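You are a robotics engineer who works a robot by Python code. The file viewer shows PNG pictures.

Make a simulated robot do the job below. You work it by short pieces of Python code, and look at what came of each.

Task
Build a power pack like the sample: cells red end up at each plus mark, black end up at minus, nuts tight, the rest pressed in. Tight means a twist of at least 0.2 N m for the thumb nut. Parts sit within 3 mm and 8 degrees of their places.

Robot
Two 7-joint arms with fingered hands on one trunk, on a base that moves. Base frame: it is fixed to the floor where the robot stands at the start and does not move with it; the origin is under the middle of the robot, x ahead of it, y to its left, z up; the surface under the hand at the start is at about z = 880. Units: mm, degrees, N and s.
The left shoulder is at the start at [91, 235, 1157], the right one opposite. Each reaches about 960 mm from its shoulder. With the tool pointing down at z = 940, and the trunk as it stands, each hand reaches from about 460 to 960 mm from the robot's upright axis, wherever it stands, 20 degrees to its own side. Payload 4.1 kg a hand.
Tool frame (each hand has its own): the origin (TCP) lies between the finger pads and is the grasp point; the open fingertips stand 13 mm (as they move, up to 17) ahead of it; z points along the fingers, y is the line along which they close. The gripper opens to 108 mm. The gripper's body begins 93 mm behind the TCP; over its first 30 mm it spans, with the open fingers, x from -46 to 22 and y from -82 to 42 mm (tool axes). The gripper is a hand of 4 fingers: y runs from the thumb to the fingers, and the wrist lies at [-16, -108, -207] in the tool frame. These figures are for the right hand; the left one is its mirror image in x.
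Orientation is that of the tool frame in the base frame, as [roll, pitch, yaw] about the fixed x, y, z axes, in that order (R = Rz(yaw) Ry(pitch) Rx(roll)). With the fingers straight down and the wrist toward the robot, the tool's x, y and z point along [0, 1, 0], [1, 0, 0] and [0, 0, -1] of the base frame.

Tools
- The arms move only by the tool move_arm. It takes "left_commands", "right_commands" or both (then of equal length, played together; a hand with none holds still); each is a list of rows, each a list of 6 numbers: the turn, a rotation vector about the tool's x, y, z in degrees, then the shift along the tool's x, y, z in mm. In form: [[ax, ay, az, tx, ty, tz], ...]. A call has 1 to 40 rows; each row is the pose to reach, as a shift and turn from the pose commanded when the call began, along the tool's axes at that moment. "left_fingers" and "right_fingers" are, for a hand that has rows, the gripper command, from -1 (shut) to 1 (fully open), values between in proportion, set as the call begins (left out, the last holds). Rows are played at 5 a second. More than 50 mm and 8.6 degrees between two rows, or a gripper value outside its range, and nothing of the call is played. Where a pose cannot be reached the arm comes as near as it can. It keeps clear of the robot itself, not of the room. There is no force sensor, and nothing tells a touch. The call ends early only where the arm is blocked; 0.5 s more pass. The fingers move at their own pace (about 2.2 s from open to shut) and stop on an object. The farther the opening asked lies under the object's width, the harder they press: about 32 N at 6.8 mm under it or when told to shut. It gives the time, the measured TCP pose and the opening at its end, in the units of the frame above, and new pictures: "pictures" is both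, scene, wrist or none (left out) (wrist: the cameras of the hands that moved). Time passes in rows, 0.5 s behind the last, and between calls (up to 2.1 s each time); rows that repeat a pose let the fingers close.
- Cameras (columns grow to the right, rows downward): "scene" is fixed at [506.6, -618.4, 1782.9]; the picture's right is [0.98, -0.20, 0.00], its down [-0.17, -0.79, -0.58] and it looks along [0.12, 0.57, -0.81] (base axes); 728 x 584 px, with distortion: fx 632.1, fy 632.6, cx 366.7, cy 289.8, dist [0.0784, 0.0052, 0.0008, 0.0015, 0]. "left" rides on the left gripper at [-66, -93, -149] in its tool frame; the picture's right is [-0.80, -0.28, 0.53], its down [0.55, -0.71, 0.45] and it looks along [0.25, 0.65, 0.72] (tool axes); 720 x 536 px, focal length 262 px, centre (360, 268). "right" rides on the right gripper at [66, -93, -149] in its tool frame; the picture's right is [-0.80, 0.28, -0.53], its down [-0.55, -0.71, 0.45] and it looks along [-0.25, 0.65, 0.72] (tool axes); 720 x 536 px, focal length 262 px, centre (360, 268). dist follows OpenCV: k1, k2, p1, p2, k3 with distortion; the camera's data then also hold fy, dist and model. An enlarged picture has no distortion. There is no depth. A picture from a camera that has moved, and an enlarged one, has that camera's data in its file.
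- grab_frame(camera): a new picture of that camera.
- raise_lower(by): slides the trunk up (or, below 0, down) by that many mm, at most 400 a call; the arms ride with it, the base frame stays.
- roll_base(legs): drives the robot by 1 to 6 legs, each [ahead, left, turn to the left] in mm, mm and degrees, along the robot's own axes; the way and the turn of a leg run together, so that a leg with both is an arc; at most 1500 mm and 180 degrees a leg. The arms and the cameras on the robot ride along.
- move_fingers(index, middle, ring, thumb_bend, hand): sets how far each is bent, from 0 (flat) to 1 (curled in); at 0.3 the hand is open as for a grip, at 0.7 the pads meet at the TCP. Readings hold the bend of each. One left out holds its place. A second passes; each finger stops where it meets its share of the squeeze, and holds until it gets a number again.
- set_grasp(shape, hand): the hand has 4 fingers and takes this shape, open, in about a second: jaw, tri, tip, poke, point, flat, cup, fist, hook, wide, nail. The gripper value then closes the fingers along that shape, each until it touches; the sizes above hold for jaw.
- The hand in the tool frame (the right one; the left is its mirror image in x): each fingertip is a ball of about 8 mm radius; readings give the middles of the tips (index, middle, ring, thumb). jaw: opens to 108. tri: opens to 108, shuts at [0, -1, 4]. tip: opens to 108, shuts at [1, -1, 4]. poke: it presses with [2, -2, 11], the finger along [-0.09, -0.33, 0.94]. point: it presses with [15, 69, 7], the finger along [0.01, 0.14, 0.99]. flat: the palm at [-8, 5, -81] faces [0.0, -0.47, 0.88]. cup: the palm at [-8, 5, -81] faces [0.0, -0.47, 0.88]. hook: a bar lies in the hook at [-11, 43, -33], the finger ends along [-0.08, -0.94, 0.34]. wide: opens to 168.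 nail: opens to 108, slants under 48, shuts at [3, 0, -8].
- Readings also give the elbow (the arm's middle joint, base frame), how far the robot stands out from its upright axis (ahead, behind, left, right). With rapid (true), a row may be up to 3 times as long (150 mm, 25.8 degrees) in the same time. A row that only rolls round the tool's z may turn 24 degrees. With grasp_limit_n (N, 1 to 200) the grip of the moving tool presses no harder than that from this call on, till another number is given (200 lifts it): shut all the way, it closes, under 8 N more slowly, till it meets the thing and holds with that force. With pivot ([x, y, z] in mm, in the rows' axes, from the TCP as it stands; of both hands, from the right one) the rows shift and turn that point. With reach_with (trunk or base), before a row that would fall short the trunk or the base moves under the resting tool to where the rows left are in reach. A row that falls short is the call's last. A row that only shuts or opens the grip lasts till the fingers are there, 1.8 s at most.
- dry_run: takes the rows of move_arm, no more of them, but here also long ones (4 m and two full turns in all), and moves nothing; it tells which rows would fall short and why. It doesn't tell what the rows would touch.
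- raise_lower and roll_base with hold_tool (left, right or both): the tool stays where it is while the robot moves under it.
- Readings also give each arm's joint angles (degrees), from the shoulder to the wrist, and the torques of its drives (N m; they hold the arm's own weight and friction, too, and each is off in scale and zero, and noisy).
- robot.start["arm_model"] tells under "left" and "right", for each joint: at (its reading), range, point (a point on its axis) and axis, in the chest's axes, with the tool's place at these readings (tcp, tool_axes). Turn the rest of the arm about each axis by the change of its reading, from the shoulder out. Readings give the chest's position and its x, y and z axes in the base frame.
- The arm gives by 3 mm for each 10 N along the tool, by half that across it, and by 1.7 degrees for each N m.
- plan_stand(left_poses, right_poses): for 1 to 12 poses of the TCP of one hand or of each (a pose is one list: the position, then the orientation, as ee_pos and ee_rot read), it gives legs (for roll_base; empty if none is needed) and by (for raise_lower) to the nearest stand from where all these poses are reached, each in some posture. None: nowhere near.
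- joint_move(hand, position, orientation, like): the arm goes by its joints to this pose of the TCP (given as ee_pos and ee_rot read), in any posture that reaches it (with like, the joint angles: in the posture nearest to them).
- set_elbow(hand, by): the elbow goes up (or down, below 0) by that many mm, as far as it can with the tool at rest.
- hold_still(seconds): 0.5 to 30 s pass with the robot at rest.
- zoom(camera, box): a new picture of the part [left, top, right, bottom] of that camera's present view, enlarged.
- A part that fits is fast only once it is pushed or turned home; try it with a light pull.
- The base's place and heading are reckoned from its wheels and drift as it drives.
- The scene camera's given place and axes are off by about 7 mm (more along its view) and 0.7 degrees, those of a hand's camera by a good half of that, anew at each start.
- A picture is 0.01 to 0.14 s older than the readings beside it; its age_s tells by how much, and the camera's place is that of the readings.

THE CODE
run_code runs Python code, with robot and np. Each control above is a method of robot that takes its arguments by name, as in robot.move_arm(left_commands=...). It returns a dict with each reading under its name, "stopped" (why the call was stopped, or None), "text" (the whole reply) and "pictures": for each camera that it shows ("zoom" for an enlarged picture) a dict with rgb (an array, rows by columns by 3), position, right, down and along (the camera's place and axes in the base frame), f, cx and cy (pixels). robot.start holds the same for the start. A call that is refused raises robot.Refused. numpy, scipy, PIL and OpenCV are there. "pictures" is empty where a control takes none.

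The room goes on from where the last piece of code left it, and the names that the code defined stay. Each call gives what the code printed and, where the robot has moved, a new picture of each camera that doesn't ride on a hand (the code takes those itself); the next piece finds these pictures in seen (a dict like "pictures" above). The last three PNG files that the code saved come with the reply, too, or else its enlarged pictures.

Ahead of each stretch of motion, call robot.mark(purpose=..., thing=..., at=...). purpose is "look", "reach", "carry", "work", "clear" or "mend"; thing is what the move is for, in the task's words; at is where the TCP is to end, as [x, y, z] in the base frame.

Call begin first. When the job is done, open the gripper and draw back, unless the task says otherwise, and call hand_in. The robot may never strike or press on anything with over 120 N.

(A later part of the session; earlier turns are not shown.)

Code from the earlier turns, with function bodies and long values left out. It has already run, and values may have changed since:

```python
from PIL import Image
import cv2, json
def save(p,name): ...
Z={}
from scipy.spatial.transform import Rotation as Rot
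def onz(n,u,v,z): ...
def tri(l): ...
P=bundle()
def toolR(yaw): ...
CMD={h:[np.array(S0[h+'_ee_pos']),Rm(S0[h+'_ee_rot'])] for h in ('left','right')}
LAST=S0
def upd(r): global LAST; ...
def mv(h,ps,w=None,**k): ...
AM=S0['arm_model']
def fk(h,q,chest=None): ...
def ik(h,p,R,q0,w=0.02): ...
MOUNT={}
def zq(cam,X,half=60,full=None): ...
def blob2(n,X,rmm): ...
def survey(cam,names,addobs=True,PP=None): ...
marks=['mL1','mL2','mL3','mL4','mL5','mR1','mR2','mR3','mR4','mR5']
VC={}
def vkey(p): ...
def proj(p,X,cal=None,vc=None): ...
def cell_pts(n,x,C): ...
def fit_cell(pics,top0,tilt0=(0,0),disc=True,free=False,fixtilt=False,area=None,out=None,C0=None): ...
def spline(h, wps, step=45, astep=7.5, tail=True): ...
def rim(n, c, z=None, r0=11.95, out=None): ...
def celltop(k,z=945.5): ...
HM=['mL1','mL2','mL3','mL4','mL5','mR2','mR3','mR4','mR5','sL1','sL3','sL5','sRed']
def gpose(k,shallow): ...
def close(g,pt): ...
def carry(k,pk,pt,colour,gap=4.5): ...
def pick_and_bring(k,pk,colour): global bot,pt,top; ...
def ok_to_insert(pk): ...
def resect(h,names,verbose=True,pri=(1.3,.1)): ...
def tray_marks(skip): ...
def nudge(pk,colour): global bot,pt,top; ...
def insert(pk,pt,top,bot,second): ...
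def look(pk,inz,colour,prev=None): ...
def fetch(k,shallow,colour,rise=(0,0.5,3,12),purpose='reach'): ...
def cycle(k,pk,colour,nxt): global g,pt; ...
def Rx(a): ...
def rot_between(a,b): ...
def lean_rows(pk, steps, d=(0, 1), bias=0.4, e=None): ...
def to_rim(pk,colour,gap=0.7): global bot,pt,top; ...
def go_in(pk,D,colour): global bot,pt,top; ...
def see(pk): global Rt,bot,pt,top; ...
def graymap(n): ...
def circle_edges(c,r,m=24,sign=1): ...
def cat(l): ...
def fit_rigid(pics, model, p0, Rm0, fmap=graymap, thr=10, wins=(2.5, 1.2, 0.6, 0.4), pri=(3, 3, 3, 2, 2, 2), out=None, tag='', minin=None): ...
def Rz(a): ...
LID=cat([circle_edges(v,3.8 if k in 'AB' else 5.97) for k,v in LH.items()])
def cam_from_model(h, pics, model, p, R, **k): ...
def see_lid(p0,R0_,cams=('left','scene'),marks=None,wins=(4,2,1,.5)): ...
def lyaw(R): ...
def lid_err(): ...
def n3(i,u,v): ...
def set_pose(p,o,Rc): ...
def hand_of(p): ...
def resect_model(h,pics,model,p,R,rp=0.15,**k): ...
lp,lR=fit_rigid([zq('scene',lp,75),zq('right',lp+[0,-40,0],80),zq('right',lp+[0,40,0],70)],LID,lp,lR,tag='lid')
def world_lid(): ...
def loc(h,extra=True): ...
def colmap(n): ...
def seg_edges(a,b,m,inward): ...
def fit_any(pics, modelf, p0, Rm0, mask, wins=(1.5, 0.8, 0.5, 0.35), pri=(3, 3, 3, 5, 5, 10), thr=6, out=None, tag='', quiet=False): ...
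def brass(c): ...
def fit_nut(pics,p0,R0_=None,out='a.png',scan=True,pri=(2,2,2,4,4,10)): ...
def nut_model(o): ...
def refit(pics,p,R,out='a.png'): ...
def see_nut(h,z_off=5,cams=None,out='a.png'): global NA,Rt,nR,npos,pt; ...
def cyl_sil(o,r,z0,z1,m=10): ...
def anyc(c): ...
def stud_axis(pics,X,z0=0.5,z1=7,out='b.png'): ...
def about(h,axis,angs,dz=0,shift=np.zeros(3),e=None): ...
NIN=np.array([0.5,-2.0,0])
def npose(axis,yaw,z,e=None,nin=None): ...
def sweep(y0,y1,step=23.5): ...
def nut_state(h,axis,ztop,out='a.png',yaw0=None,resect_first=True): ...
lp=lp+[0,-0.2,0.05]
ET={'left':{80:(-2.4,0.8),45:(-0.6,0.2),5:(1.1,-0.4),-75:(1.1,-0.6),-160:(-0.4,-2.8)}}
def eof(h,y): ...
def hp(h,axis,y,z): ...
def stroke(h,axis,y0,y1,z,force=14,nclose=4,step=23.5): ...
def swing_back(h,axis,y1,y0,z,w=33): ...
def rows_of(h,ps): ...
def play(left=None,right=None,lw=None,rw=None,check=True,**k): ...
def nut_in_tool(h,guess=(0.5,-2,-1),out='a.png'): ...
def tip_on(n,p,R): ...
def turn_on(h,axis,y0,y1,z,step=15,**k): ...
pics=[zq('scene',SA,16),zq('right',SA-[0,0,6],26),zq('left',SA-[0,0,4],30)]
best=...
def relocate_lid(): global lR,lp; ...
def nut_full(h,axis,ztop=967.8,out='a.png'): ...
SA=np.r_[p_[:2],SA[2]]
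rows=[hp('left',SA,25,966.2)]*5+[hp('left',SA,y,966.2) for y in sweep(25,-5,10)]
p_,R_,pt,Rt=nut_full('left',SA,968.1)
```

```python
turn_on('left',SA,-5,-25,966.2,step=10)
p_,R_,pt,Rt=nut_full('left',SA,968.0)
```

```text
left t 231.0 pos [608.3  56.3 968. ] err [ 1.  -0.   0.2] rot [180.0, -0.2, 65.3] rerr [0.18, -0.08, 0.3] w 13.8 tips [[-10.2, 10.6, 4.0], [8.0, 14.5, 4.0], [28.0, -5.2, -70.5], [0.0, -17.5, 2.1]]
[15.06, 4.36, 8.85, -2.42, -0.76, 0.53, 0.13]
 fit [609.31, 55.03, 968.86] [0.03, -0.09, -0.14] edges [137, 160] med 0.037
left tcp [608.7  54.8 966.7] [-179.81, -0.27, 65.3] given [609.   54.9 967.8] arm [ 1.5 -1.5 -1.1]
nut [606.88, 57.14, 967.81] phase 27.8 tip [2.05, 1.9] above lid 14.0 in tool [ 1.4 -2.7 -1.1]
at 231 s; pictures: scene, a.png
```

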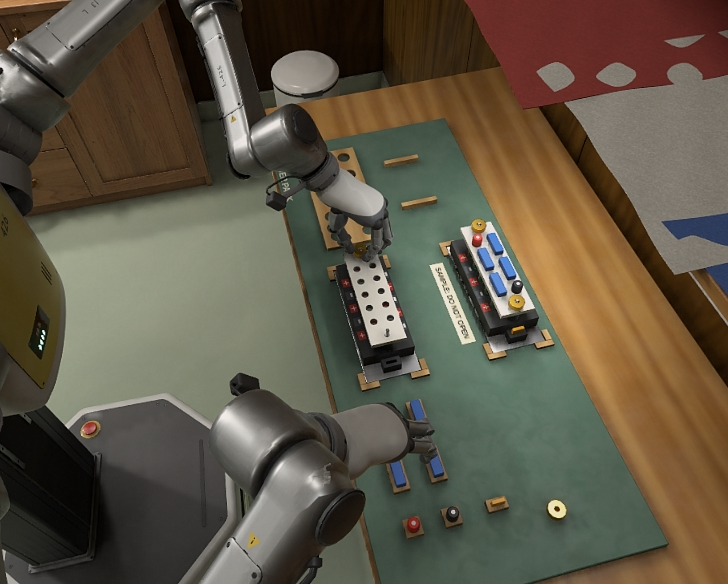

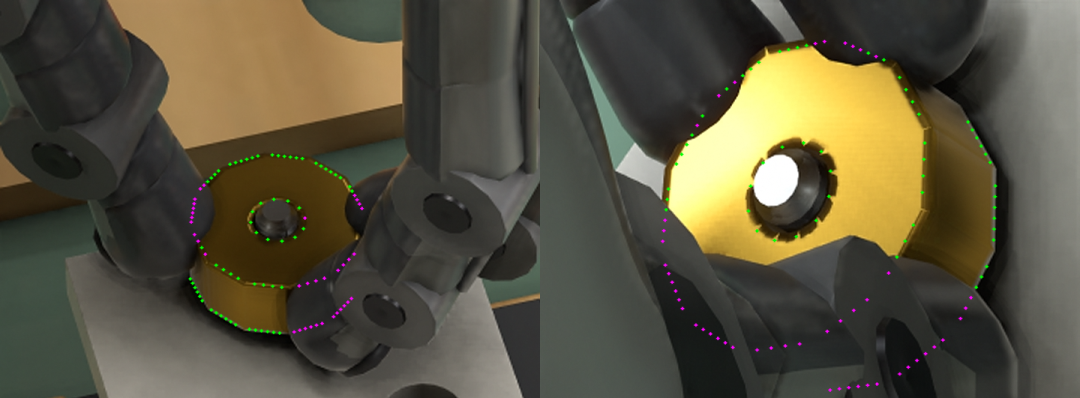

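```python
def nut_rel(h,out='a.png'):
    # the nut's turn and place against the hand, from the hand's own camera
    p=robot.grab_frame(camera=h)['pictures'][h]; p['cam']=h; VC[vkey(p)]=np.zeros(6); pt,Rt=hand_of(p); yaw=Rot.from_matrix(Rt).as_euler('xyz',degrees=True)[2]
    X=pt+Rt@np.array([1.3 if h=='left' else -1.3,-2.6,-1.2]); n=zq(h,X-[0,0,3],32)
    best=max((fit_any([n],nut_model,X+Rt@np.array([dx,0,0.]),Rz(yaw+a),brass,quiet=True,wins=(1.6,.9,.5),pri=(2,2,.7,.3,.3,10)) for a in range(0,30,6) for dx in (-1,1.5)),key=lambda t:t[2])
    p,R,s=fit_any([n],nut_model,best[0],best[1],brass,wins=(.5,.35),pri=(2,2,.7,.3,.3,10),quiet=True,out=out)
    ph=Rot.from_matrix(R).as_euler('xyz',degrees=True)[2]
    print('nut in tool',Rt.T@(p-pt),'phase to hand',round((ph-yaw)%30,1),'phase',round(ph%30,1),'tip',tip_on(n,p,R),'score',round(s)); return (ph-yaw)%30
r0=nut_rel('left',out='b.png')
turn_on('left',SA,-25,-75,966.2,step=15); r1=nut_rel('left')
```

```text
nut in tool [ 1.4 -2.8 -1. ] phase to hand 22.6 phase 27.8 tip -2.6 score 41
left t 232.6 pos [605.   56.4 968.2] err [-0.4  0.7  0.4] rot [-179.9, -0.2, 15.3] rerr [0.15, -0.17, 0.3] w 13.5 tips [[-9.1, 10.3, 3.6], [11.1, 12.5, 4.3], [28.6, -4.0, -71.0], [1.7, -18.4, 2.6]]
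[15.55, 3.53, 10.3, -4.78, -0.72, 1.83, -0.03]
nut in tool [ 2.2 -3.8 -1. ] phase to hand 25.7 phase 10.8 tip 2.25 score 38
at 233 s; pictures: scene, b.png, a.png
```

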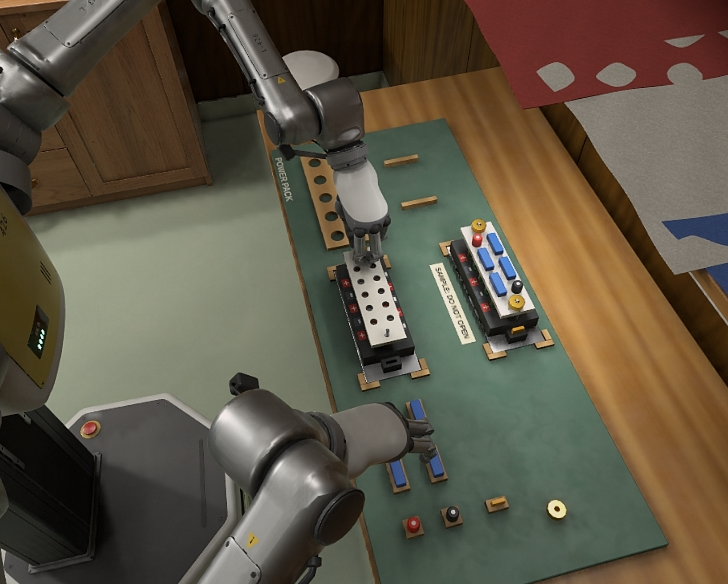

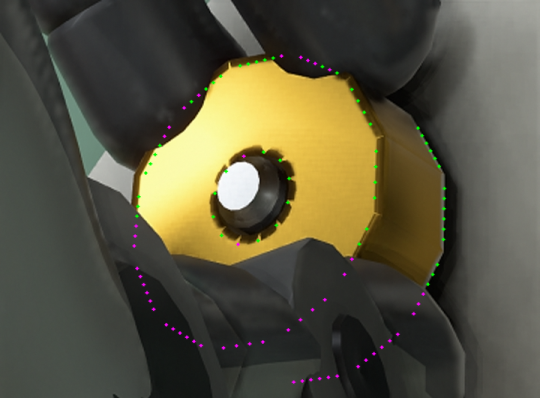

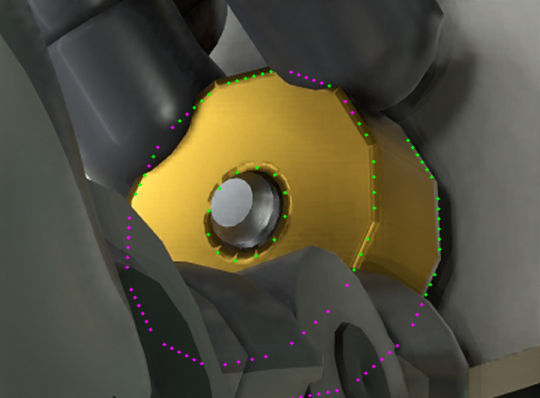

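```python
turn_on('left',SA,-75,-95,966.2,step=10); r1=nut_rel('left'); print(LAST['left_joint angles'])
```

```text
left t 233.7 pos [604.   57.4 967.3] err [-1.   1.1 -0.5] rot [-180.0, -0.5, -4.6] rerr [-0.04, -0.5, 0.4] w 12.8 tips [[-9.1, 10.3, 3.6], [9.3, 12.8, 4.0], [28.6, -4.0, -71.0], [1.7, -18.4, 2.6]]
[16.33, 4.17, 10.45, -2.88, -0.15, 1.56, -0.06]
nut in tool [ 2.4 -3.3 -0.9] phase to hand 28.1 phase 23.6 tip 2.1 score 39
[96.8, 55.0, -87.8, 103.8, 126.0, -47.6, -39.2]
at 234 s; pictures: scene, a.png
```

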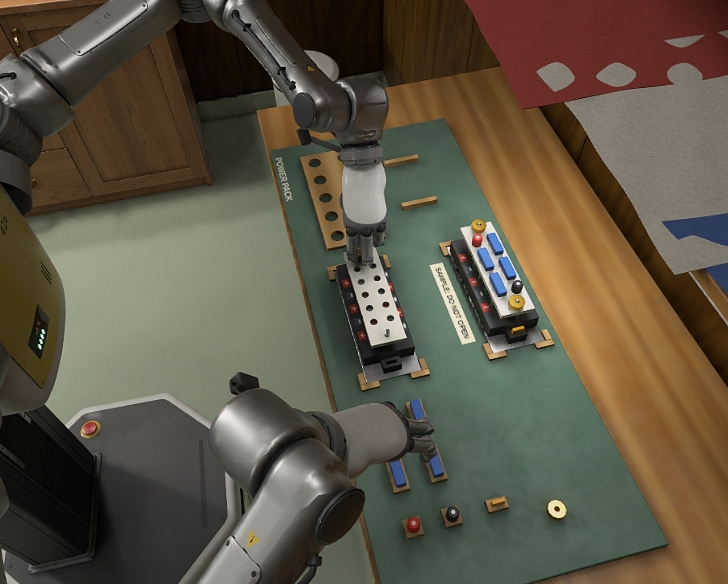

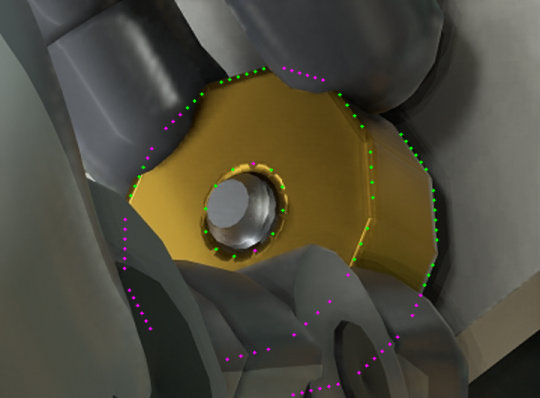

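```python
turn_on('left',SA,-95,-120,966.2,step=10); r2=nut_rel('left',out='b.png')
if (r2-r1)%30<12 or (r2-r1)%30>27:
    turn_on('left',SA,-120,-145,966.2,step=10); r3=nut_rel('left')
```

```text
left t 235.0 pos [604.3  59.3 968. ] err [-0.4  1.9  0.2] rot [179.7, -0.3, -29.5] rerr [-0.41, -0.11, 0.5] w 13.5 tips [[-10.4, 9.6, 2.3], [10.4, 14.4, 5.2], [28.6, -4.0, -71.0], [0.2, -16.9, 1.9]]
[18.46, 4.25, 10.53, -1.54, 0.16, 1.54, -0.16]
nut in tool [ 2.8 -2.6 -1.4] phase to hand 3.9 phase 4.3 tip 2.3 score 34
left t 236.3 pos [607.8  60.3 968.3] err [3.1 1.5 0.5] rot [179.9, -0.5, -54.4] rerr [-0.47, -0.21, 0.6] w 13.9 tips [[-11.6, 9.9, 2.3], [11.2, 12.9, 3.7], [28.6, -4.0, -71.0], [0.2, -16.9, 1.9]]
[18.31, 4.64, 9.2, 0.38, 1.04, 0.48, -0.01]
nut in tool [ 0.8 -2.  -1.5] phase to hand 18.7 phase 24.3 tip 2.3 score 38
at 236 s; pictures: scene, b.png, a.png
```

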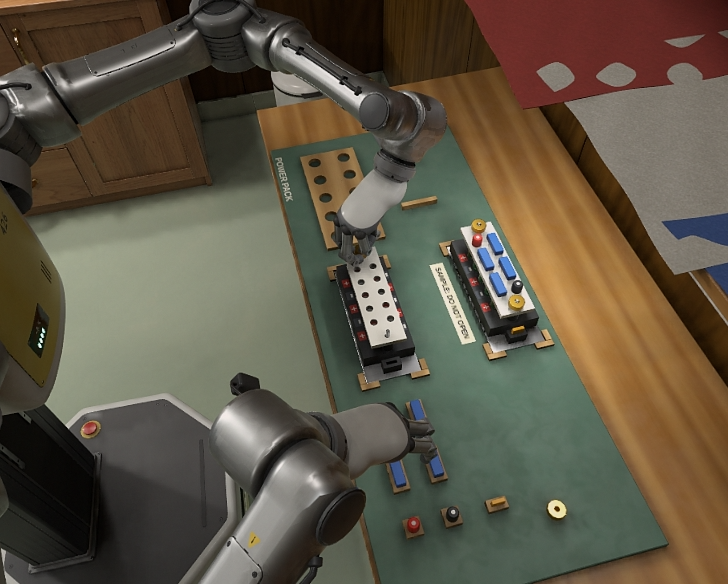

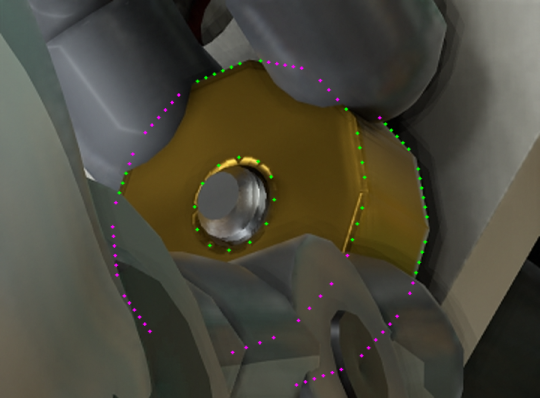

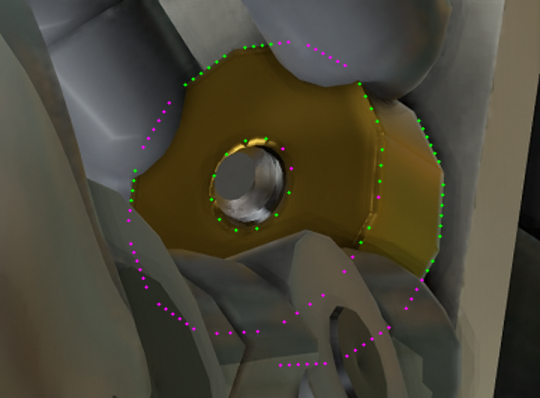

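```python
def jac(h,q,X):
    m=AM[h]; T=np.eye(4); c=np.array(LAST['chest position']); A=np.array(LAST['chest axes']).T; J=[]
    for i in range(7):
        a=np.array(m['axis'][i]); a=a/np.linalg.norm(a); p=np.array(m['point'][i]); aw=A@T[:3,:3]@a; pw=c+A@(T[:3,:3]@p+T[:3,3])
        J.append(np.r_[np.cross(aw,(X-pw)/1000),aw])
        R=Rot.from_rotvec(a*np.radians(q[i]-m['at'][i])).as_matrix(); M=np.eye(4); M[:3,:3]=R; M[:3,3]=p-R@p; T=T@M
    return np.array(J)
def wrench(h,q,dtau):
    X=fk(h,q)[0]-[0,0,4]; J=jac(h,q,X); sg=np.array([1,1,.6,1,.15,.15,.04]); pr=np.array([30,30,30,.15,.15,2])
    A=np.vstack([J/sg[:,None],np.diag(1/pr)]); w=np.linalg.lstsq(A,np.r_[dtau/sg,np.zeros(6)],rcond=None)[0]; C=np.linalg.inv(A.T@A)
    print('hand exerts F',w[:3],'T',w[3:].round(2).tolist(),'+-',round(float(np.sqrt(C[5,5])),2),'res',(J@w-dtau).round(2).tolist()); return w
rows=[hp('left',SA,-145,966.2)]+[hp('left',SA,y,966.2) for y in (-149,-155,-161,-165)]
robot.mark(purpose='work',thing='thumb nut',at=rows[-1][0].tolist())
mv('left',rows,w=0,grasp_limit_n=200); tg=np.array(LAST['left_joint torques']); qg=np.array(LAST['left_joint angles']); print(tg,qg)
r4=nut_rel('left')
free=np.mean([[19.17,3.53,9.64,0.85,1.4,0.93,-0.05],[18.67,2.87,9.22,1.52,1.68,0.58,0.01],[17.82,5.32,8.28,0.17,0.78,0.26,0.0],[18.29,4.89,8.89,0.31,1.02,0.37,0.02],[17.71,6.76,7.97,0.57,0.91,-0.16,0.04]],0)
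wrench('left',qg,tg-free)
```

```text
left t 237.8 pos [608.   60.1 968.3] err [3.2 0.2 0.5] rot [-180.0, -0.1, -74.5] rerr [-0.1, -0.03, 0.5] w 12.4 tips [[-8.2, 12.0, 3.7], [11.9, 11.8, 3.9], [28.6, -4.0, -71.0], [0.2, -16.9, 1.9]]
[17.1  6.7  7.   1.4  1.1 -1.1  0. ] [  92.    35.3  -74.7   75.   132.8 -100.5 -102.5]
nut in tool [ 0.4 -1.7 -0.7] phase to hand 2.4 phase 17.9 tip 2.45 score 36
hand exerts F [-2.9  5.5 -0.6] T [-0.01, -0.0, -0.29] +- 0.09 res [-0.21, -0.37, 0.17, -0.27, -0.01, -0.01, 0.0]
at 238 s; pictures: scene, a.png
```

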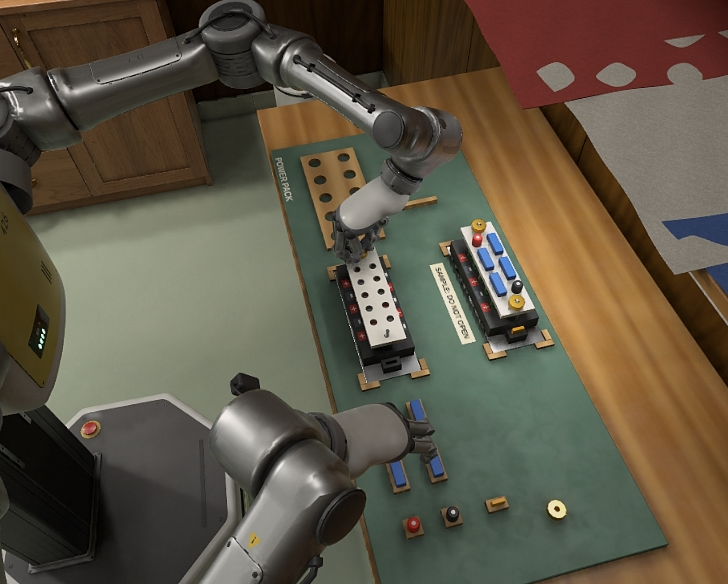

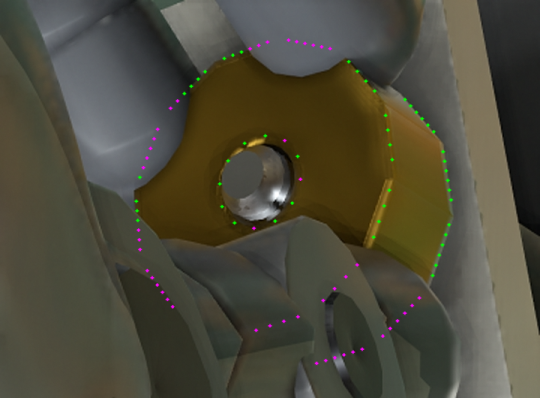

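```python
robot.mark(purpose='clear',thing='thumb nut',at=CMD['left'][0].tolist())
mv('left',[tuple(CMD['left'])]*2,w=33); tf=np.array(LAST['left_joint torques']); print(tf.round(2).tolist(),tg.round(2).tolist(),LAST['left_joint angles'])
wrench('left',qg,tg-tf); r5=nut_rel('left')
```

```text
left t 239.4 pos [606.   59.8 967. ] err [ 1.2 -0.1 -0.8] rot [-180.0, 0.1, -74.8] rerr [0.1, 0.03, 0.2] w 35.8 tips [[-9.0, 24.3, 4.7], [9.7, 23.4, 4.2], [27.6, -7.6, -60.2], [1.5, -25.5, 1.7]]
[18.43, 8.3, 8.63, -0.86, 0.18, -0.28, 0.03] [17.07, 6.68, 7.05, 1.4, 1.05, -1.15, 0.02] [91.9, 35.2, -74.7, 75.2, 132.7, -100.7, -102.5]
hand exerts F [-5.6  1.2 -2.5] T [0.05, -0.02, -0.23] +- 0.09 res [-0.74, 0.36, 0.32, -0.6, 0.02, -0.0, -0.0]
nut in tool [ 1.1 -3.4 -1.2] phase to hand 3.5 phase 18.6 tip 2.3 score 70
at 239 s; pictures: scene, a.png
```

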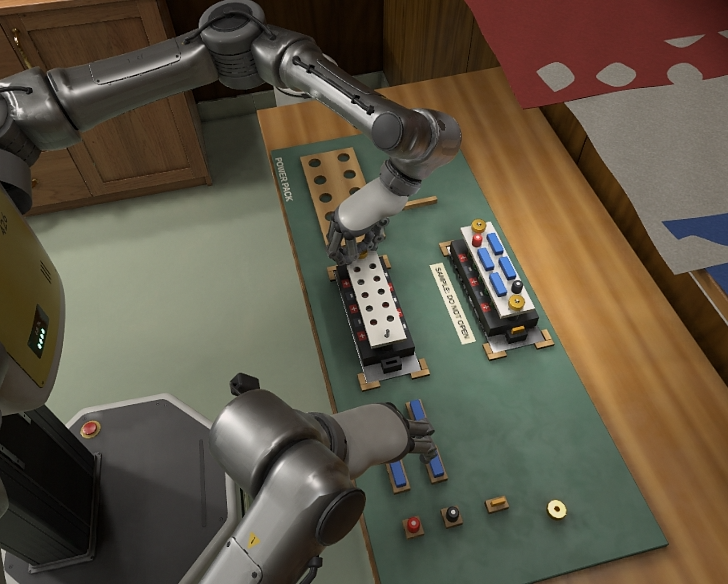

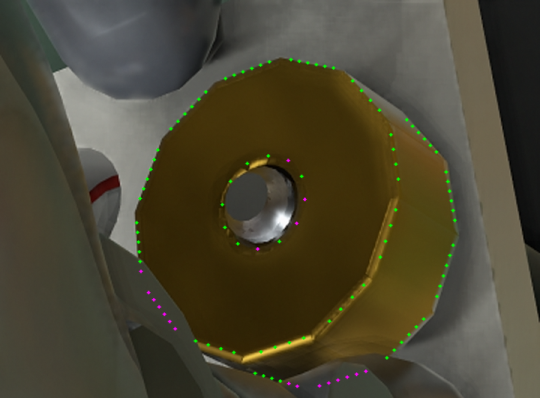

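```python
ET['left'].update({-75:(0.6,-1.2),-100:(0.6,-1.6),-120:(0.4,-2.0),-160:(-0.4,-2.4)})
rows=[hp('left',SA,y,966.2) for y in sweep(-165,-90)]
robot.mark(purpose='reach',thing='thumb nut',at=rows[-1][0].tolist())
mv('left',rows); r6=nut_rel('left'); print(LAST['left_joint torques'])
```

```text
left t 240.8 pos [605.   55.1 968.4] err [-0.3 -1.5  0.6] rot [179.9, 0.1, 0.0] rerr [-0.1, 0.1, 0.0] w 35.8 tips [[-9.0, 24.3, 4.7], [9.7, 23.4, 4.2], [27.6, -7.6, -60.2], [1.5, -25.5, 1.7]]
nut in tool [ 1.2 -4.  -1.6] phase to hand 17.6 phase 17.6 tip 2.25 score 65
[15.61, 7.36, 9.41, -2.26, -0.26, 0.73, 0.05]
at 241 s; pictures: scene, a.png
```

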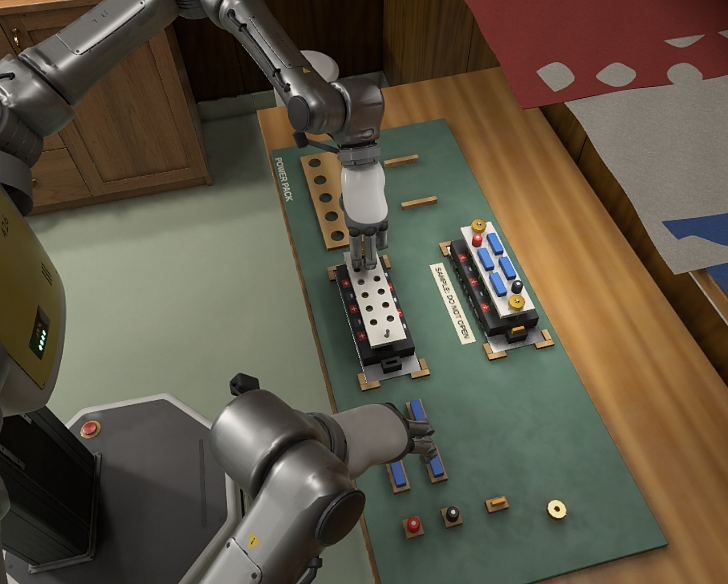

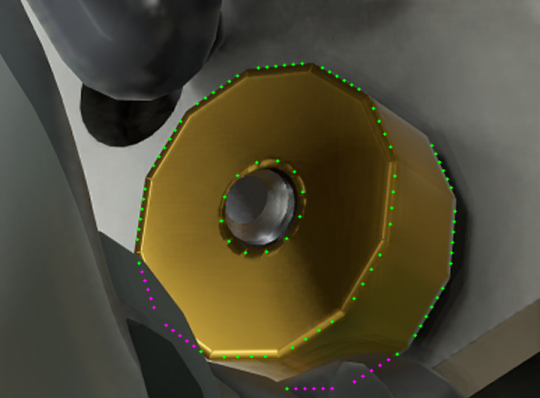

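```python
NIN0=NIN.copy(); NIN=np.array([-0.5,-0.3,0])
rows=[hp('left',SA,-90,966.0)]*5+[hp('left',SA,y,966.0) for y in (-98,-114,-131,-140)]
robot.mark(purpose='work',thing='thumb nut',at=rows[-1][0].tolist())
mv('left',rows,w=0,grasp_limit_n=200); tg=np.array(LAST['left_joint torques']); qg=np.array(LAST['left_joint angles']); print(tg.round(2).tolist(),qg)
r7=nut_rel('left')
```

```text
left t 243.0 pos [608.3  56.2 967.4] err [ 1.8 -2.6 -0.2] rot [179.7, -0.5, -49.8] rerr [-0.58, -0.09, 0.2] w 14.1 tips [[-12.9, 13.8, 4.2], [12.3, 8.8, 1.2], [27.3, -5.8, -68.5], [0.2, -15.9, 1.4]]
[16.89, 10.01, 7.55, 1.41, 1.09, -1.98, 0.3] [ 91.3  42.1 -75.6  82.2 135.  -84.4 -83.3]
nut in tool [-3.4 -2.3 -3.2] phase to hand 3.9 phase 14.0 tip 0.8 score 28
at 243 s; pictures: scene, a.png
```

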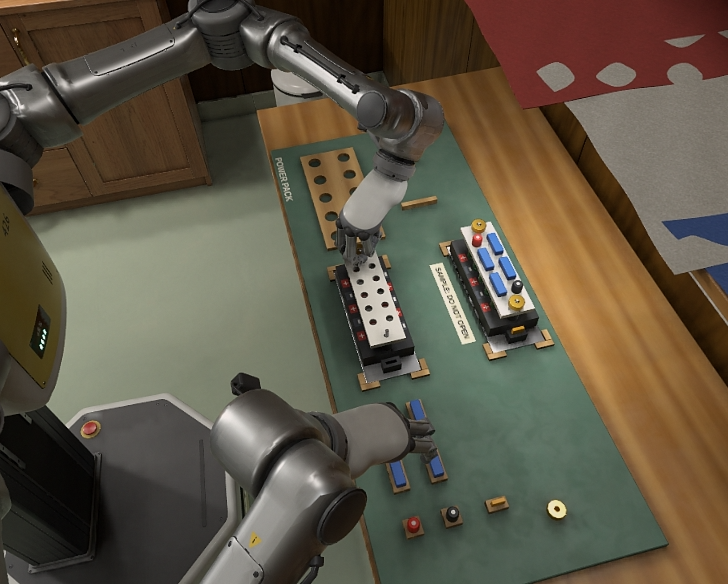

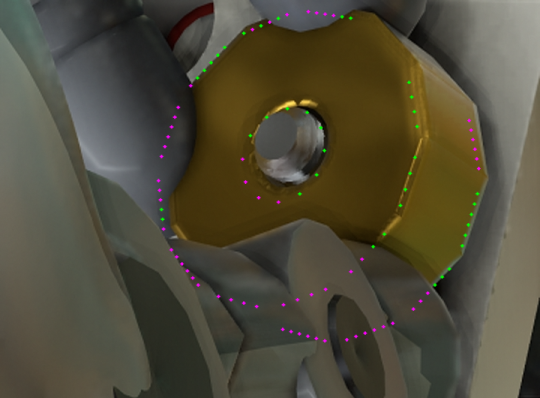

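```python
robot.mark(purpose='clear',thing='thumb nut',at=CMD['left'][0].tolist())
mv('left',[tuple(CMD['left'])]*2,w=33); tf=np.array(LAST['left_joint torques']); print(tf.round(2).tolist(),tg.round(2).tolist(),LAST['left_joint angles'])
wrench('left',qg,tg-tf); r8=nut_rel('left'); NIN=NIN0.copy()
_=survey('scene',['mL2','mL3','mL5','mR5'],addobs=False)
```

```text
left t 244.6 pos [607.6  57.5 967.7] err [ 1.1 -1.3  0.1] rot [179.8, -0.2, -49.8] rerr [-0.28, 0.02, 0.2] w 33.1 tips [[-10.3, 24.3, 4.1], [10.1, 24.2, 4.4], [26.8, -7.1, -59.7], [1.1, -25.2, 2.7]]
[18.05, 8.86, 9.03, -0.79, 0.24, 0.15, 0.11] [16.89, 10.01, 7.55, 1.41, 1.09, -1.98, 0.3] [91.3, 42.2, -75.8, 82.3, 134.9, -84.6, -83.1]
hand exerts F [-7.2  5.5  0.8] T [0.0, -0.01, -0.25] +- 0.09 res [-0.16, -0.18, 0.08, -0.41, 0.0, -0.01, 0.0]
nut in tool [-1.8 -3.3 -3.1] phase to hand 2.8 phase 12.9 tip 1.75 score 84
scene mL2 d [-0.5 -0.2 -0. ] area 29
scene mL3 d [-0.5 -0.3 -0. ] area 27
scene mL5 d [-0.4 -0.2  0. ] area 27
scene mR5 d [-0.2 -0.   0. ] area 29
at 245 s; pictures: scene, a.png
```

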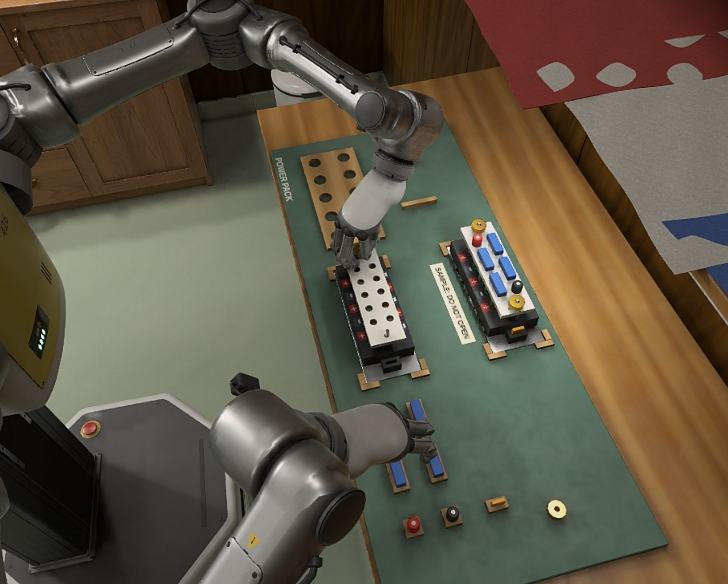

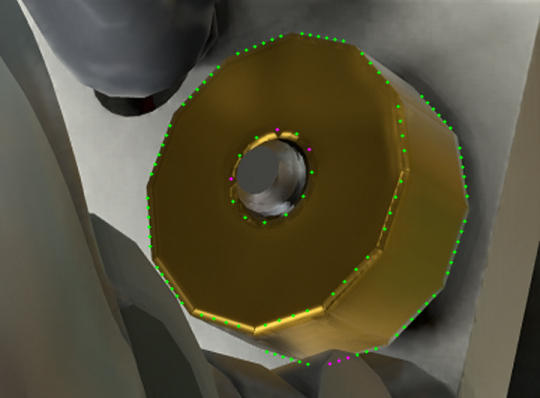

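```python
d=relocate_lid()
n=zq('scene',[788,-394,905],20); X=onz(n,*proj(Z[n],[788,-394,905]),904.0)
N2=onz(*n3(1,882,255),904.6); print('nut2',N2)
q0=np.array(LAST['right_joint angles']); print(q0)
qf=q0.copy(); qf[4]+=180; qf[5]*=-1; qf[6]+=180
for X,yaws in (([617,-109,967],range(-120,181,30)),([N2[0],N2[1],905],(-20,0,20)),([587,-228,910],(0,)),([713,-370,912],(0,))):
    for y in yaws:
        q,e=ik('right',np.array(X,float),toolR(0),qf)
        for yy in np.linspace(0,y,7): q,e=ik('right',np.array(X,float),toolR(yy),q)
        print(X,y,q,round(e,1),fk('right',q)[2][3])
tgt=np.array([N2[0]-15,N2[1]+4,1000.]); qe,e=ik('right',tgt,toolR(0),qf); print(qe,e)
for f in np.linspace(0,1,11):
    p,R,pts=fk('right',q0+(qe-q0)*f); print(round(f,1),p,'cam',p+R@[66,-93,-149],'wrist',pts[5])
```

```text
lid fit [611.1, -25.81, 953.24] [0.4, 0.16, 3.55] edges [261] med 0.072
nut2 [ 789.6 -393.8  904.6]
[  43.8   83.7  -18.5  112.   -96.1   77.1 -156.8]
[617, -109, 967] -120 [ 124.9   19.7 -130.3   82.6  140.6  -87.2  172. ] 0.0 [ 415.6 -164.6 1357.7]
[617, -109, 967] -90 [  96.9   36.2  -85.6  100.9   94.9 -115.   171.7] 0.0 [ 462.4 -310.7 1229.8]
[617, -109, 967] -60 [  89.    40.8  -78.8  113.5   74.1 -115.   146.9] 0.0 [ 456.7 -354.2 1190.2]
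[617, -109, 967] -30 [  72.1   41.8  -62.5  121.3   50.6 -115.   111.4] 0.0 [ 439.  -393.4 1094.5]
[617, -109, 967] 0 [  59.    41.2  -47.6  124.5   42.  -104.5   74.5] 0.0 [ 409.  -415.8 1023.6]
[617, -109, 967] 30 [ 56.4  47.2 -42.9 123.6  54.6 -85.6  45. ] 0.0 [ 387.6 -453.5 1030.7]
[617, -109, 967] 60 [ 56.6  48.7 -38.3 116.5  75.6 -77.1   9.6] 0.0 [ 384.5 -462.  1039.4]
[617, -109, 967] 90 [ 59.4  44.6 -34.4 104.4  95.1 -84.7 -25.8] 0.0 [ 403.2 -437.  1043.1]
[617, -109, 967] 120 [  64.4   38.1  -33.4   90.8  106.  -100.8  -54.9] 0.0 [ 430.8 -391.6 1052.8]
[617, -109, 967] 150 [  71.7   33.4  -39.5   79.3  112.4 -115.   -81.3] 0.0 [ 454.1 -348.5 1083.3]
[617, -109, 967] 180 [  87.3   34.6  -67.1   73.   124.1 -115.  -114.8] 0.0 [ 467.6 -319.3 1173.3]
[np.float64(789.5698140590682), np.float64(-393.77690439870497), 905] -20 [ 53.5  51.2 -40.6  83.2  40.6 -78.1  54.2] 0.0 [ 367.7 -478.7 1031. ]
[np.float64(789.5698140590682), np.float64(-393.77690439870497), 905] 0 [ 53.   54.3 -39.4  82.5  52.6 -68.6  32.4] 0.0 [ 356.9 -494.7 1040.7]
[np.float64(789.5698140590682), np.float64(-393.77690439870497), 905] 20 [ 54.4  55.1 -37.7  77.3  68.3 -64.7   5.3] 0.0 [ 359.  -496.7 1051.7]
[587, -228, 910] 0 [ 40.8  54.7 -39.5 132.   39.  -94.5  66.2] 0.0 [ 310.7 -512.7  988.7]
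[713, -370, 912] 0 [ 44.2  60.3 -35.1 103.   50.  -74.7  42.7] 0.0 [ 308.5 -533.2 1029.4]
[ 59.2  58.7 -37.5  87.3  58.2 -77.2  33.6] 0.00596280230953636
0.0 [ 540.9 -331.9 1051.3] cam [ 433.5 -292.7 1200.1] wrist [ 440.3 -376.  1258. ]
0.1 [ 549.  -237.1 1109.4] cam [ 454.  -276.5 1266.3] wrist [ 451.1 -378.1 1268.5]
0.2 [ 562.2 -183.7 1203.8] cam [ 486.  -298.9 1330.8] wrist [ 465.6 -383.5 1278.2]
0.3 [ 592.7 -184.9 1305.5] cam [ 530.5 -351.1 1366.5] wrist [ 484.  -391.3 1285.5]
0.4 [ 644.2 -235.1 1380.5] cam [ 579.7 -409.9 1358.4] wrist [ 506.1 -400.4 1288.9]
0.5 [ 709.7 -312.  1403.5] cam [ 621.3 -449.8 1311.9] wrist [ 531.2 -409.4 1287.6]
0.6 [ 774.  -387.2 1367.4] cam [ 646.3 -456.9 1248.9] wrist [ 558.5 -416.8 1280.9]
0.7 [ 819.9 -437.1 1284.6] cam [ 655.3 -433.6 1194.6] wrist [ 586.9 -421.2 1268.8]
0.8 [ 835.8 -450.7 1179.4] cam [ 657.6 -394.3 1163.5] wrist [ 615.2 -421.4 1251.9]
0.9 [ 818.8 -430.9 1078.1] cam [ 664.5 -354.9 1153. ] wrist [ 642.1 -416.5 1230.8]
1.0 [ 774.6 -389.8 1000. ] cam [ 681.6 -323.8 1149. ] wrist [ 666.3 -406.  1206.9]
at 245 s; pictures: 1887_zoom.png, 1889_zoom.png
```

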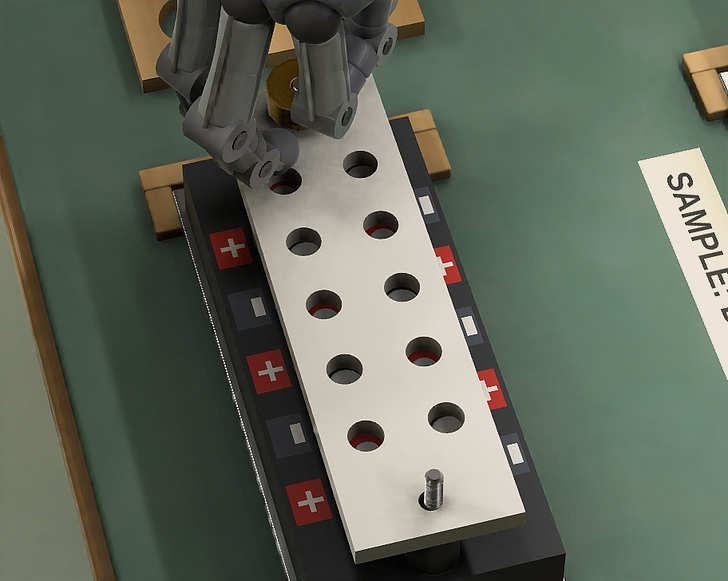

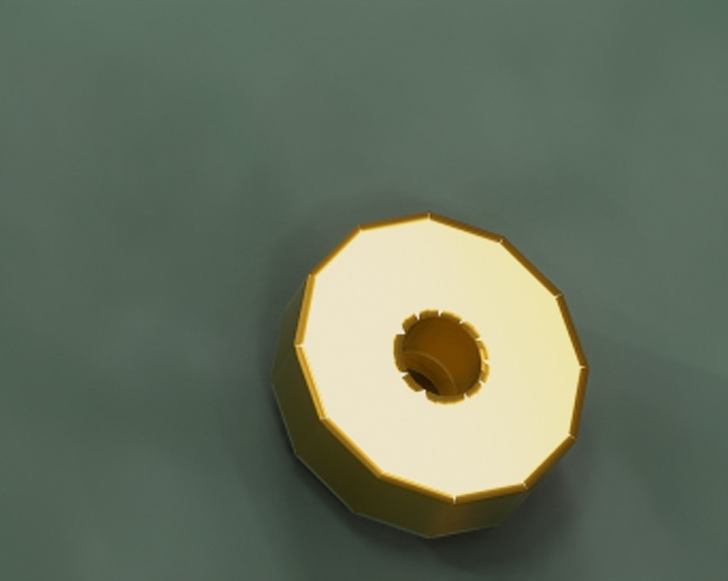

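```python
def view_from(h,p,R,pts):
    t,M=MOUNT[h]; o=p+R@t; q=(np.array(pts,float)-o)@(R@M); return o,np.c_[261.7*q[:,0]/q[:,2]+360,261.7*q[:,1]/q[:,2]+268].round(0).tolist()
KP=[[595,28,990],[622,28,990],[617,-109,995],[618,-135,915],[612,-26,953],[785,39,922]]
for p,yaw,tx in (([600,230,1030],-20,0),([600,200,1000],-20,-15),([590,190,985],-25,-15),([580,190,985],-35,-12),([600,190,980],-45,-10)):
    R=Rx(tx)@toolR(yaw); print(p,yaw,tx,view_from('left',np.array(p,float),R,KP))
```

```text
[600, 230, 1030] -20 0 (array([ 490.4,  199.6, 1178.9]), [[559.0, 148.0], [525.0, 143.0], [640.0, 13.0], [638.0, 82.0], [577.0, 132.0], [416.0, 169.0]])
[600, 200, 1000] -20 -15 (array([ 490.4,  209.2, 1151.7]), [[528.0, 197.0], [498.0, 188.0], [599.0, 105.0], [592.0, 165.0], [543.0, 191.0], [394.0, 202.0]])
[590, 190, 985] -25 -15 (array([ 478.2,  208.5, 1134.2]), [[493.0, 182.0], [465.0, 176.0], [554.0, 96.0], [555.0, 155.0], [510.0, 180.0], [371.0, 202.0]])
[580, 190, 985] -35 -12 (array([ 466.3,  220. , 1130.9]), [[451.0, 171.0], [426.0, 171.0], [491.0, 91.0], [503.0, 144.0], [467.0, 169.0], [344.0, 211.0]])
[600, 190, 980] -45 -10 (array([ 487.8,  234.3, 1123.4]), [[440.0, 162.0], [413.0, 166.0], [459.0, 87.0], [476.0, 138.0], [450.0, 163.0], [330.0, 223.0]])
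at 245 s; pictures: none, as the robot has not moved
```

```python
HM0={k:P[k].copy() for k in marks}
def sync_marks():
    # the holder has a little play: move its marks with it, as the scene camera sees them
    full=robot.grab_frame(camera='scene')['pictures']['scene']; ns=[zq('scene',[612,y,922],60,full=full) for y in (0,-60)]; A=[];b=[]
    for k in marks:
        for n in ns:
            u,v=proj(Z[n],HM0[k])
            if 40<u<690 and 40<v<540:
                r=blob2(n,HM0[k],7.5)
                if r is not None and abs(r[2]/28-1)<.1:
                    x,y=HM0[k][:2]-[612,-26]; d=r[1]-HM0[k]; A+=[[1,0,-y],[0,1,x]]; b+=[d[0],d[1]]
                break
    s=np.linalg.lstsq(np.vstack([A,[[0,0,3]]]),np.r_[b,0],rcond=None)[0]
    for k in marks: x,y=HM0[k][:2]-[612,-26]; P[k]=HM0[k]+[s[0]-s[2]*y,s[1]+s[2]*x,0]
    print('holder shift',s[:2].round(2).tolist(),round(float(np.degrees(s[2])),2),len(b)//2); return s
sync_marks()
pt,Rt=resect('right',HM+['sBlk'])
def blue(c): return (c[...,2]>1.5*c[...,0]+10)&(c[...,2]>1.15*c[...,1])
def box_model(sx,sy,h,bev=0.35,m=(4,9),sides=True):
    # silhouette edges of a box whose top middle is the origin
    def f(o):
        E=[]; C=[np.array(v,float) for v in ((-1,-1,0),(1,-1,0),(1,1,0),(-1,1,0))]; S=np.array([sx/2-bev,sy/2-bev,0]); vis=[]
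        for i in range(4):
            a,b=C[i]*S,C[(i+1)%4]*S; n=(C[i]+C[(i+1)%4])/2; v=n@o>abs(n@S); vis.append(v); k=m[0] if i%2==0 else m[1]
            if not v: E.append(seg_edges(a-[0,0,bev],b-[0,0,bev],k,-n))
            else: E.append(seg_edges(a-[0,0,h-bev],b-[0,0,h-bev],k,np.array([0,0,1.])))
        if sides:
            for i in range(4):
                if vis[i]!=vis[i-1]: a=C[i]*S; n=(C[i]+C[(i+1)%4])/2 if vis[i] else (C[i]+C[i-1])/2; t=(C[(i+1)%4]-C[i]) if vis[i] else (C[i-1]-C[i]); E.append(seg_edges(a-[0,0,1],a-[0,0,h-1],3,t/2))
        return cat(E)
    return f
KS={}
for k in ('k1','k2','k3','k4'): KS[k]=zq('right',P[k]-[0,0,5],32)
pics=[KS['k1'],'r3','d']
res=[]
for sx in (14,15,16):
    for sy in (41,43,45):
        for h in (11,12,13):
            r=fit_any(pics,box_model(sx,sy,h),P['k1'],Rz(3.5),blue,quiet=True,wins=(2,1,.5),pri=(2,2,2,.3,.3,3)); res.append((round(r[2]),sx,sy,h,r[0].round(1).tolist()))
print(sorted(res)[-5:])
_,sx,sy,h,_=max(res)
fit_any(pics,box_model(sx,sy,h),P['k1'],Rz(3.5),blue,wins=(2,1,.5),pri=(2,2,2,.3,.3,3),out='a.png')
CP=[zq('right',X,25) for X in ([595,-378,908],[647,-376,908],[713,-370,906])]
Image.fromarray(np.hstack([cv2.resize(Z[n]['rgb'][:530,:720],(540,398)) for n in CP])).save('b.png')
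```

```text
holder shift [-0.43, -0.07] 0.13 8
resect 10 rms 0.26 tcp [ 543.1 -330.7 1050.9] [-179.95, 0.12, 105.23] given [ 544.1 -329.9 1052.1]
[(54, 16, 41, 11, [584.0, -228.2, 911.6]), (55, 15, 41, 12, [584.4, -228.3, 912.4]), (56, 16, 41, 13, [583.6, -228.3, 912.2]), (61, 14, 41, 11, [585.3, -228.2, 911.8]), (61, 15, 41, 11, [584.7, -228.4, 912.3])]
 fit [584.69, -228.38, 912.34] [0.02, 0.02, 3.4] edges [29, 32, 27] med 0.069 score 61
at 245 s; pictures: a.png, b.png
```

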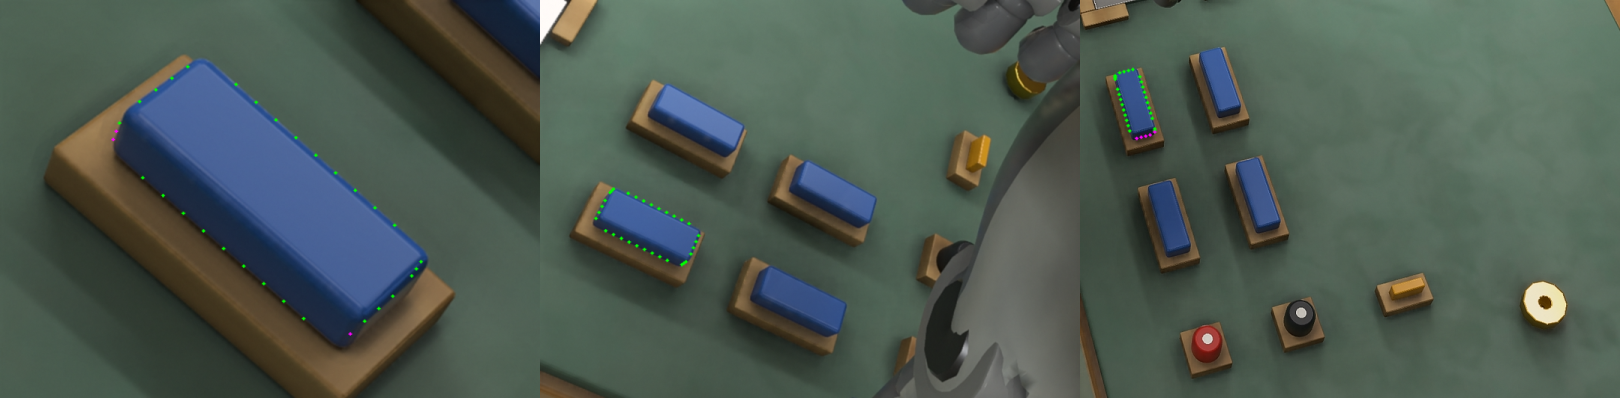

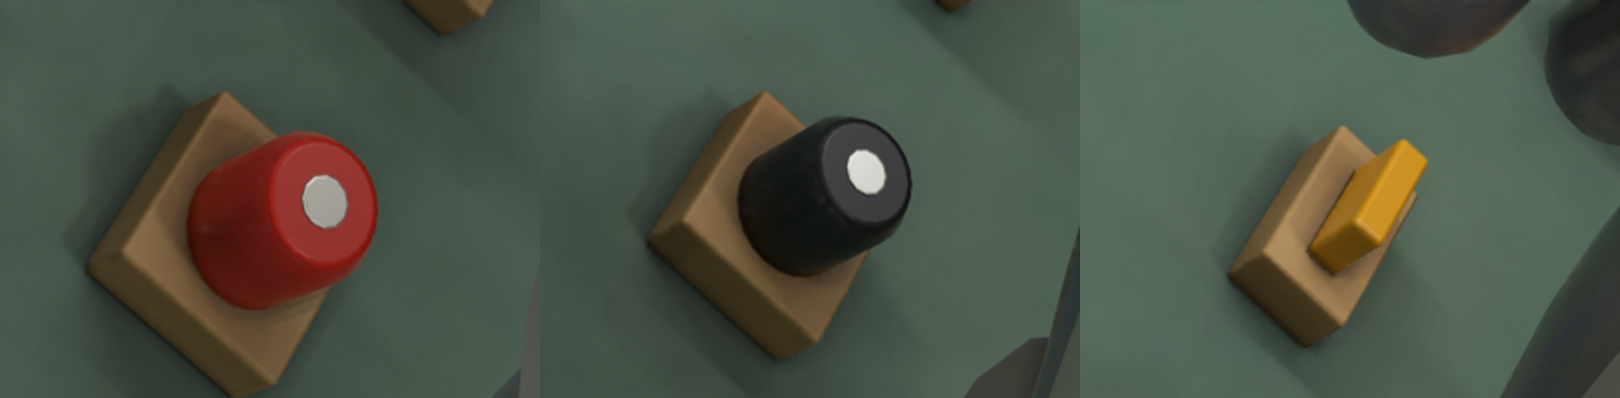

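```python
def cp(i,u,v): return (CP[i],(u-540*i)*720/540,v*530/398)
P['dRed']=tri([cp(0,325,201),('s2',114,322),('r8',470,451)]); P['dBlk']=tri([cp(1,866,171),('s2',353,256),('r8',533,341)]); P['fu']=tri([cp(2,1391,186),('s2',623,187)])
print(P['dRed'],P['dBlk'],P['fu'])
KP={}
for k in ('k1','k2','k3','k4'):
    KP[k]=fit_any([KS[k],'r3','d'],box_model(14.6,41.2,11.5),P[k]+[-1,0,3],Rz(3.5),blue,wins=(2,1,.5),pri=(2,2,2,.3,.3,3),tag=k)[:2]
N2=onz(*n3(1,882,255),903.8); print(N2)
robot.mark(purpose='reach',thing='thumb nut',at=(N2-[0,0,1.5]).tolist())
r=upd(robot.set_grasp(shape='tri',hand='right'))
CMD['right']=[pt+[0.0,0,0],toolR(15.2)]
RN=toolR(-20); t=N2+[0,0,24]-RN@np.array([-0.5,-2,0])
RP=Rx(-15)@toolR(-25); c=CMD['left'][0].copy(); Rc=CMD['left'][1]
lps=spline('left',[(c+[0,0,32],Rc),([600,120,1005],toolR(-75)),([590,190,985],RP)],astep=8.2,tail=False)
rps=spline('right',[([700,-370,1000],toolR(-10)),(t+[0,0,22],RN),(t,RN)],step=25)
print(len(lps),len(rps))
play(lps,rps,rw=40)
save(robot.grab_frame(camera='left')['pictures']['left'],'l.png'); save(robot.grab_frame(camera='right')['pictures']['right'],'r.png'); save(Z[zq('scene',t,40)],'b.png')
```

```text
[ 594.  -379.1  918.1] [ 649.1 -375.6  917.9] [ 713.5 -371.1  913. ]
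k1 fit [584.66, -228.46, 912.6] [0.05, 0.18, 3.55] edges [30, 32, 27] med 0.118 score 61
k2 fit [639.64, -225.04, 912.73] [0.1, 0.03, 3.71] edges [30, 32, 27] med 0.065 score 61
k3 fit [589.49, -303.51, 912.42] [0.03, 1.34, 3.62] edges [27, 32, 27] med 0.096 score 56
k4 fit [644.58, -299.93, 911.55] [-0.01, 0.03, 3.67] edges [28, 32, 27] med 0.096 score 55
[ 789.8 -393.6  903.8]
16 14
left t 249.2 pos [590.5 189.9 984.8] err [ 0.5 -0.1 -0.2] rot [173.5, 13.7, 64.4] rerr [-0.14, 0.02, 0.18] w 33.1 tips [[-10.3, 24.3, 4.1], [10.1, 24.2, 4.4], [26.8, -7.1, -59.7], [1.1, -25.2, 2.7]]
right t 249.2 pos [ 792.5 -394.1  928.9] err [ 0.6 -0.3  1.1] rot [-180.0, -0.1, 70.1] rerr [0.09, -0.03, 0.1] w 38.5 tips [[10.0, 27.9, 4.7], [-9.4, 27.1, 4.1], [-26.2, -7.9, -60.1], [-1.6, -28.2, 3.3]]
at 249 s; pictures: scene, l.png, r.png, b.png
```

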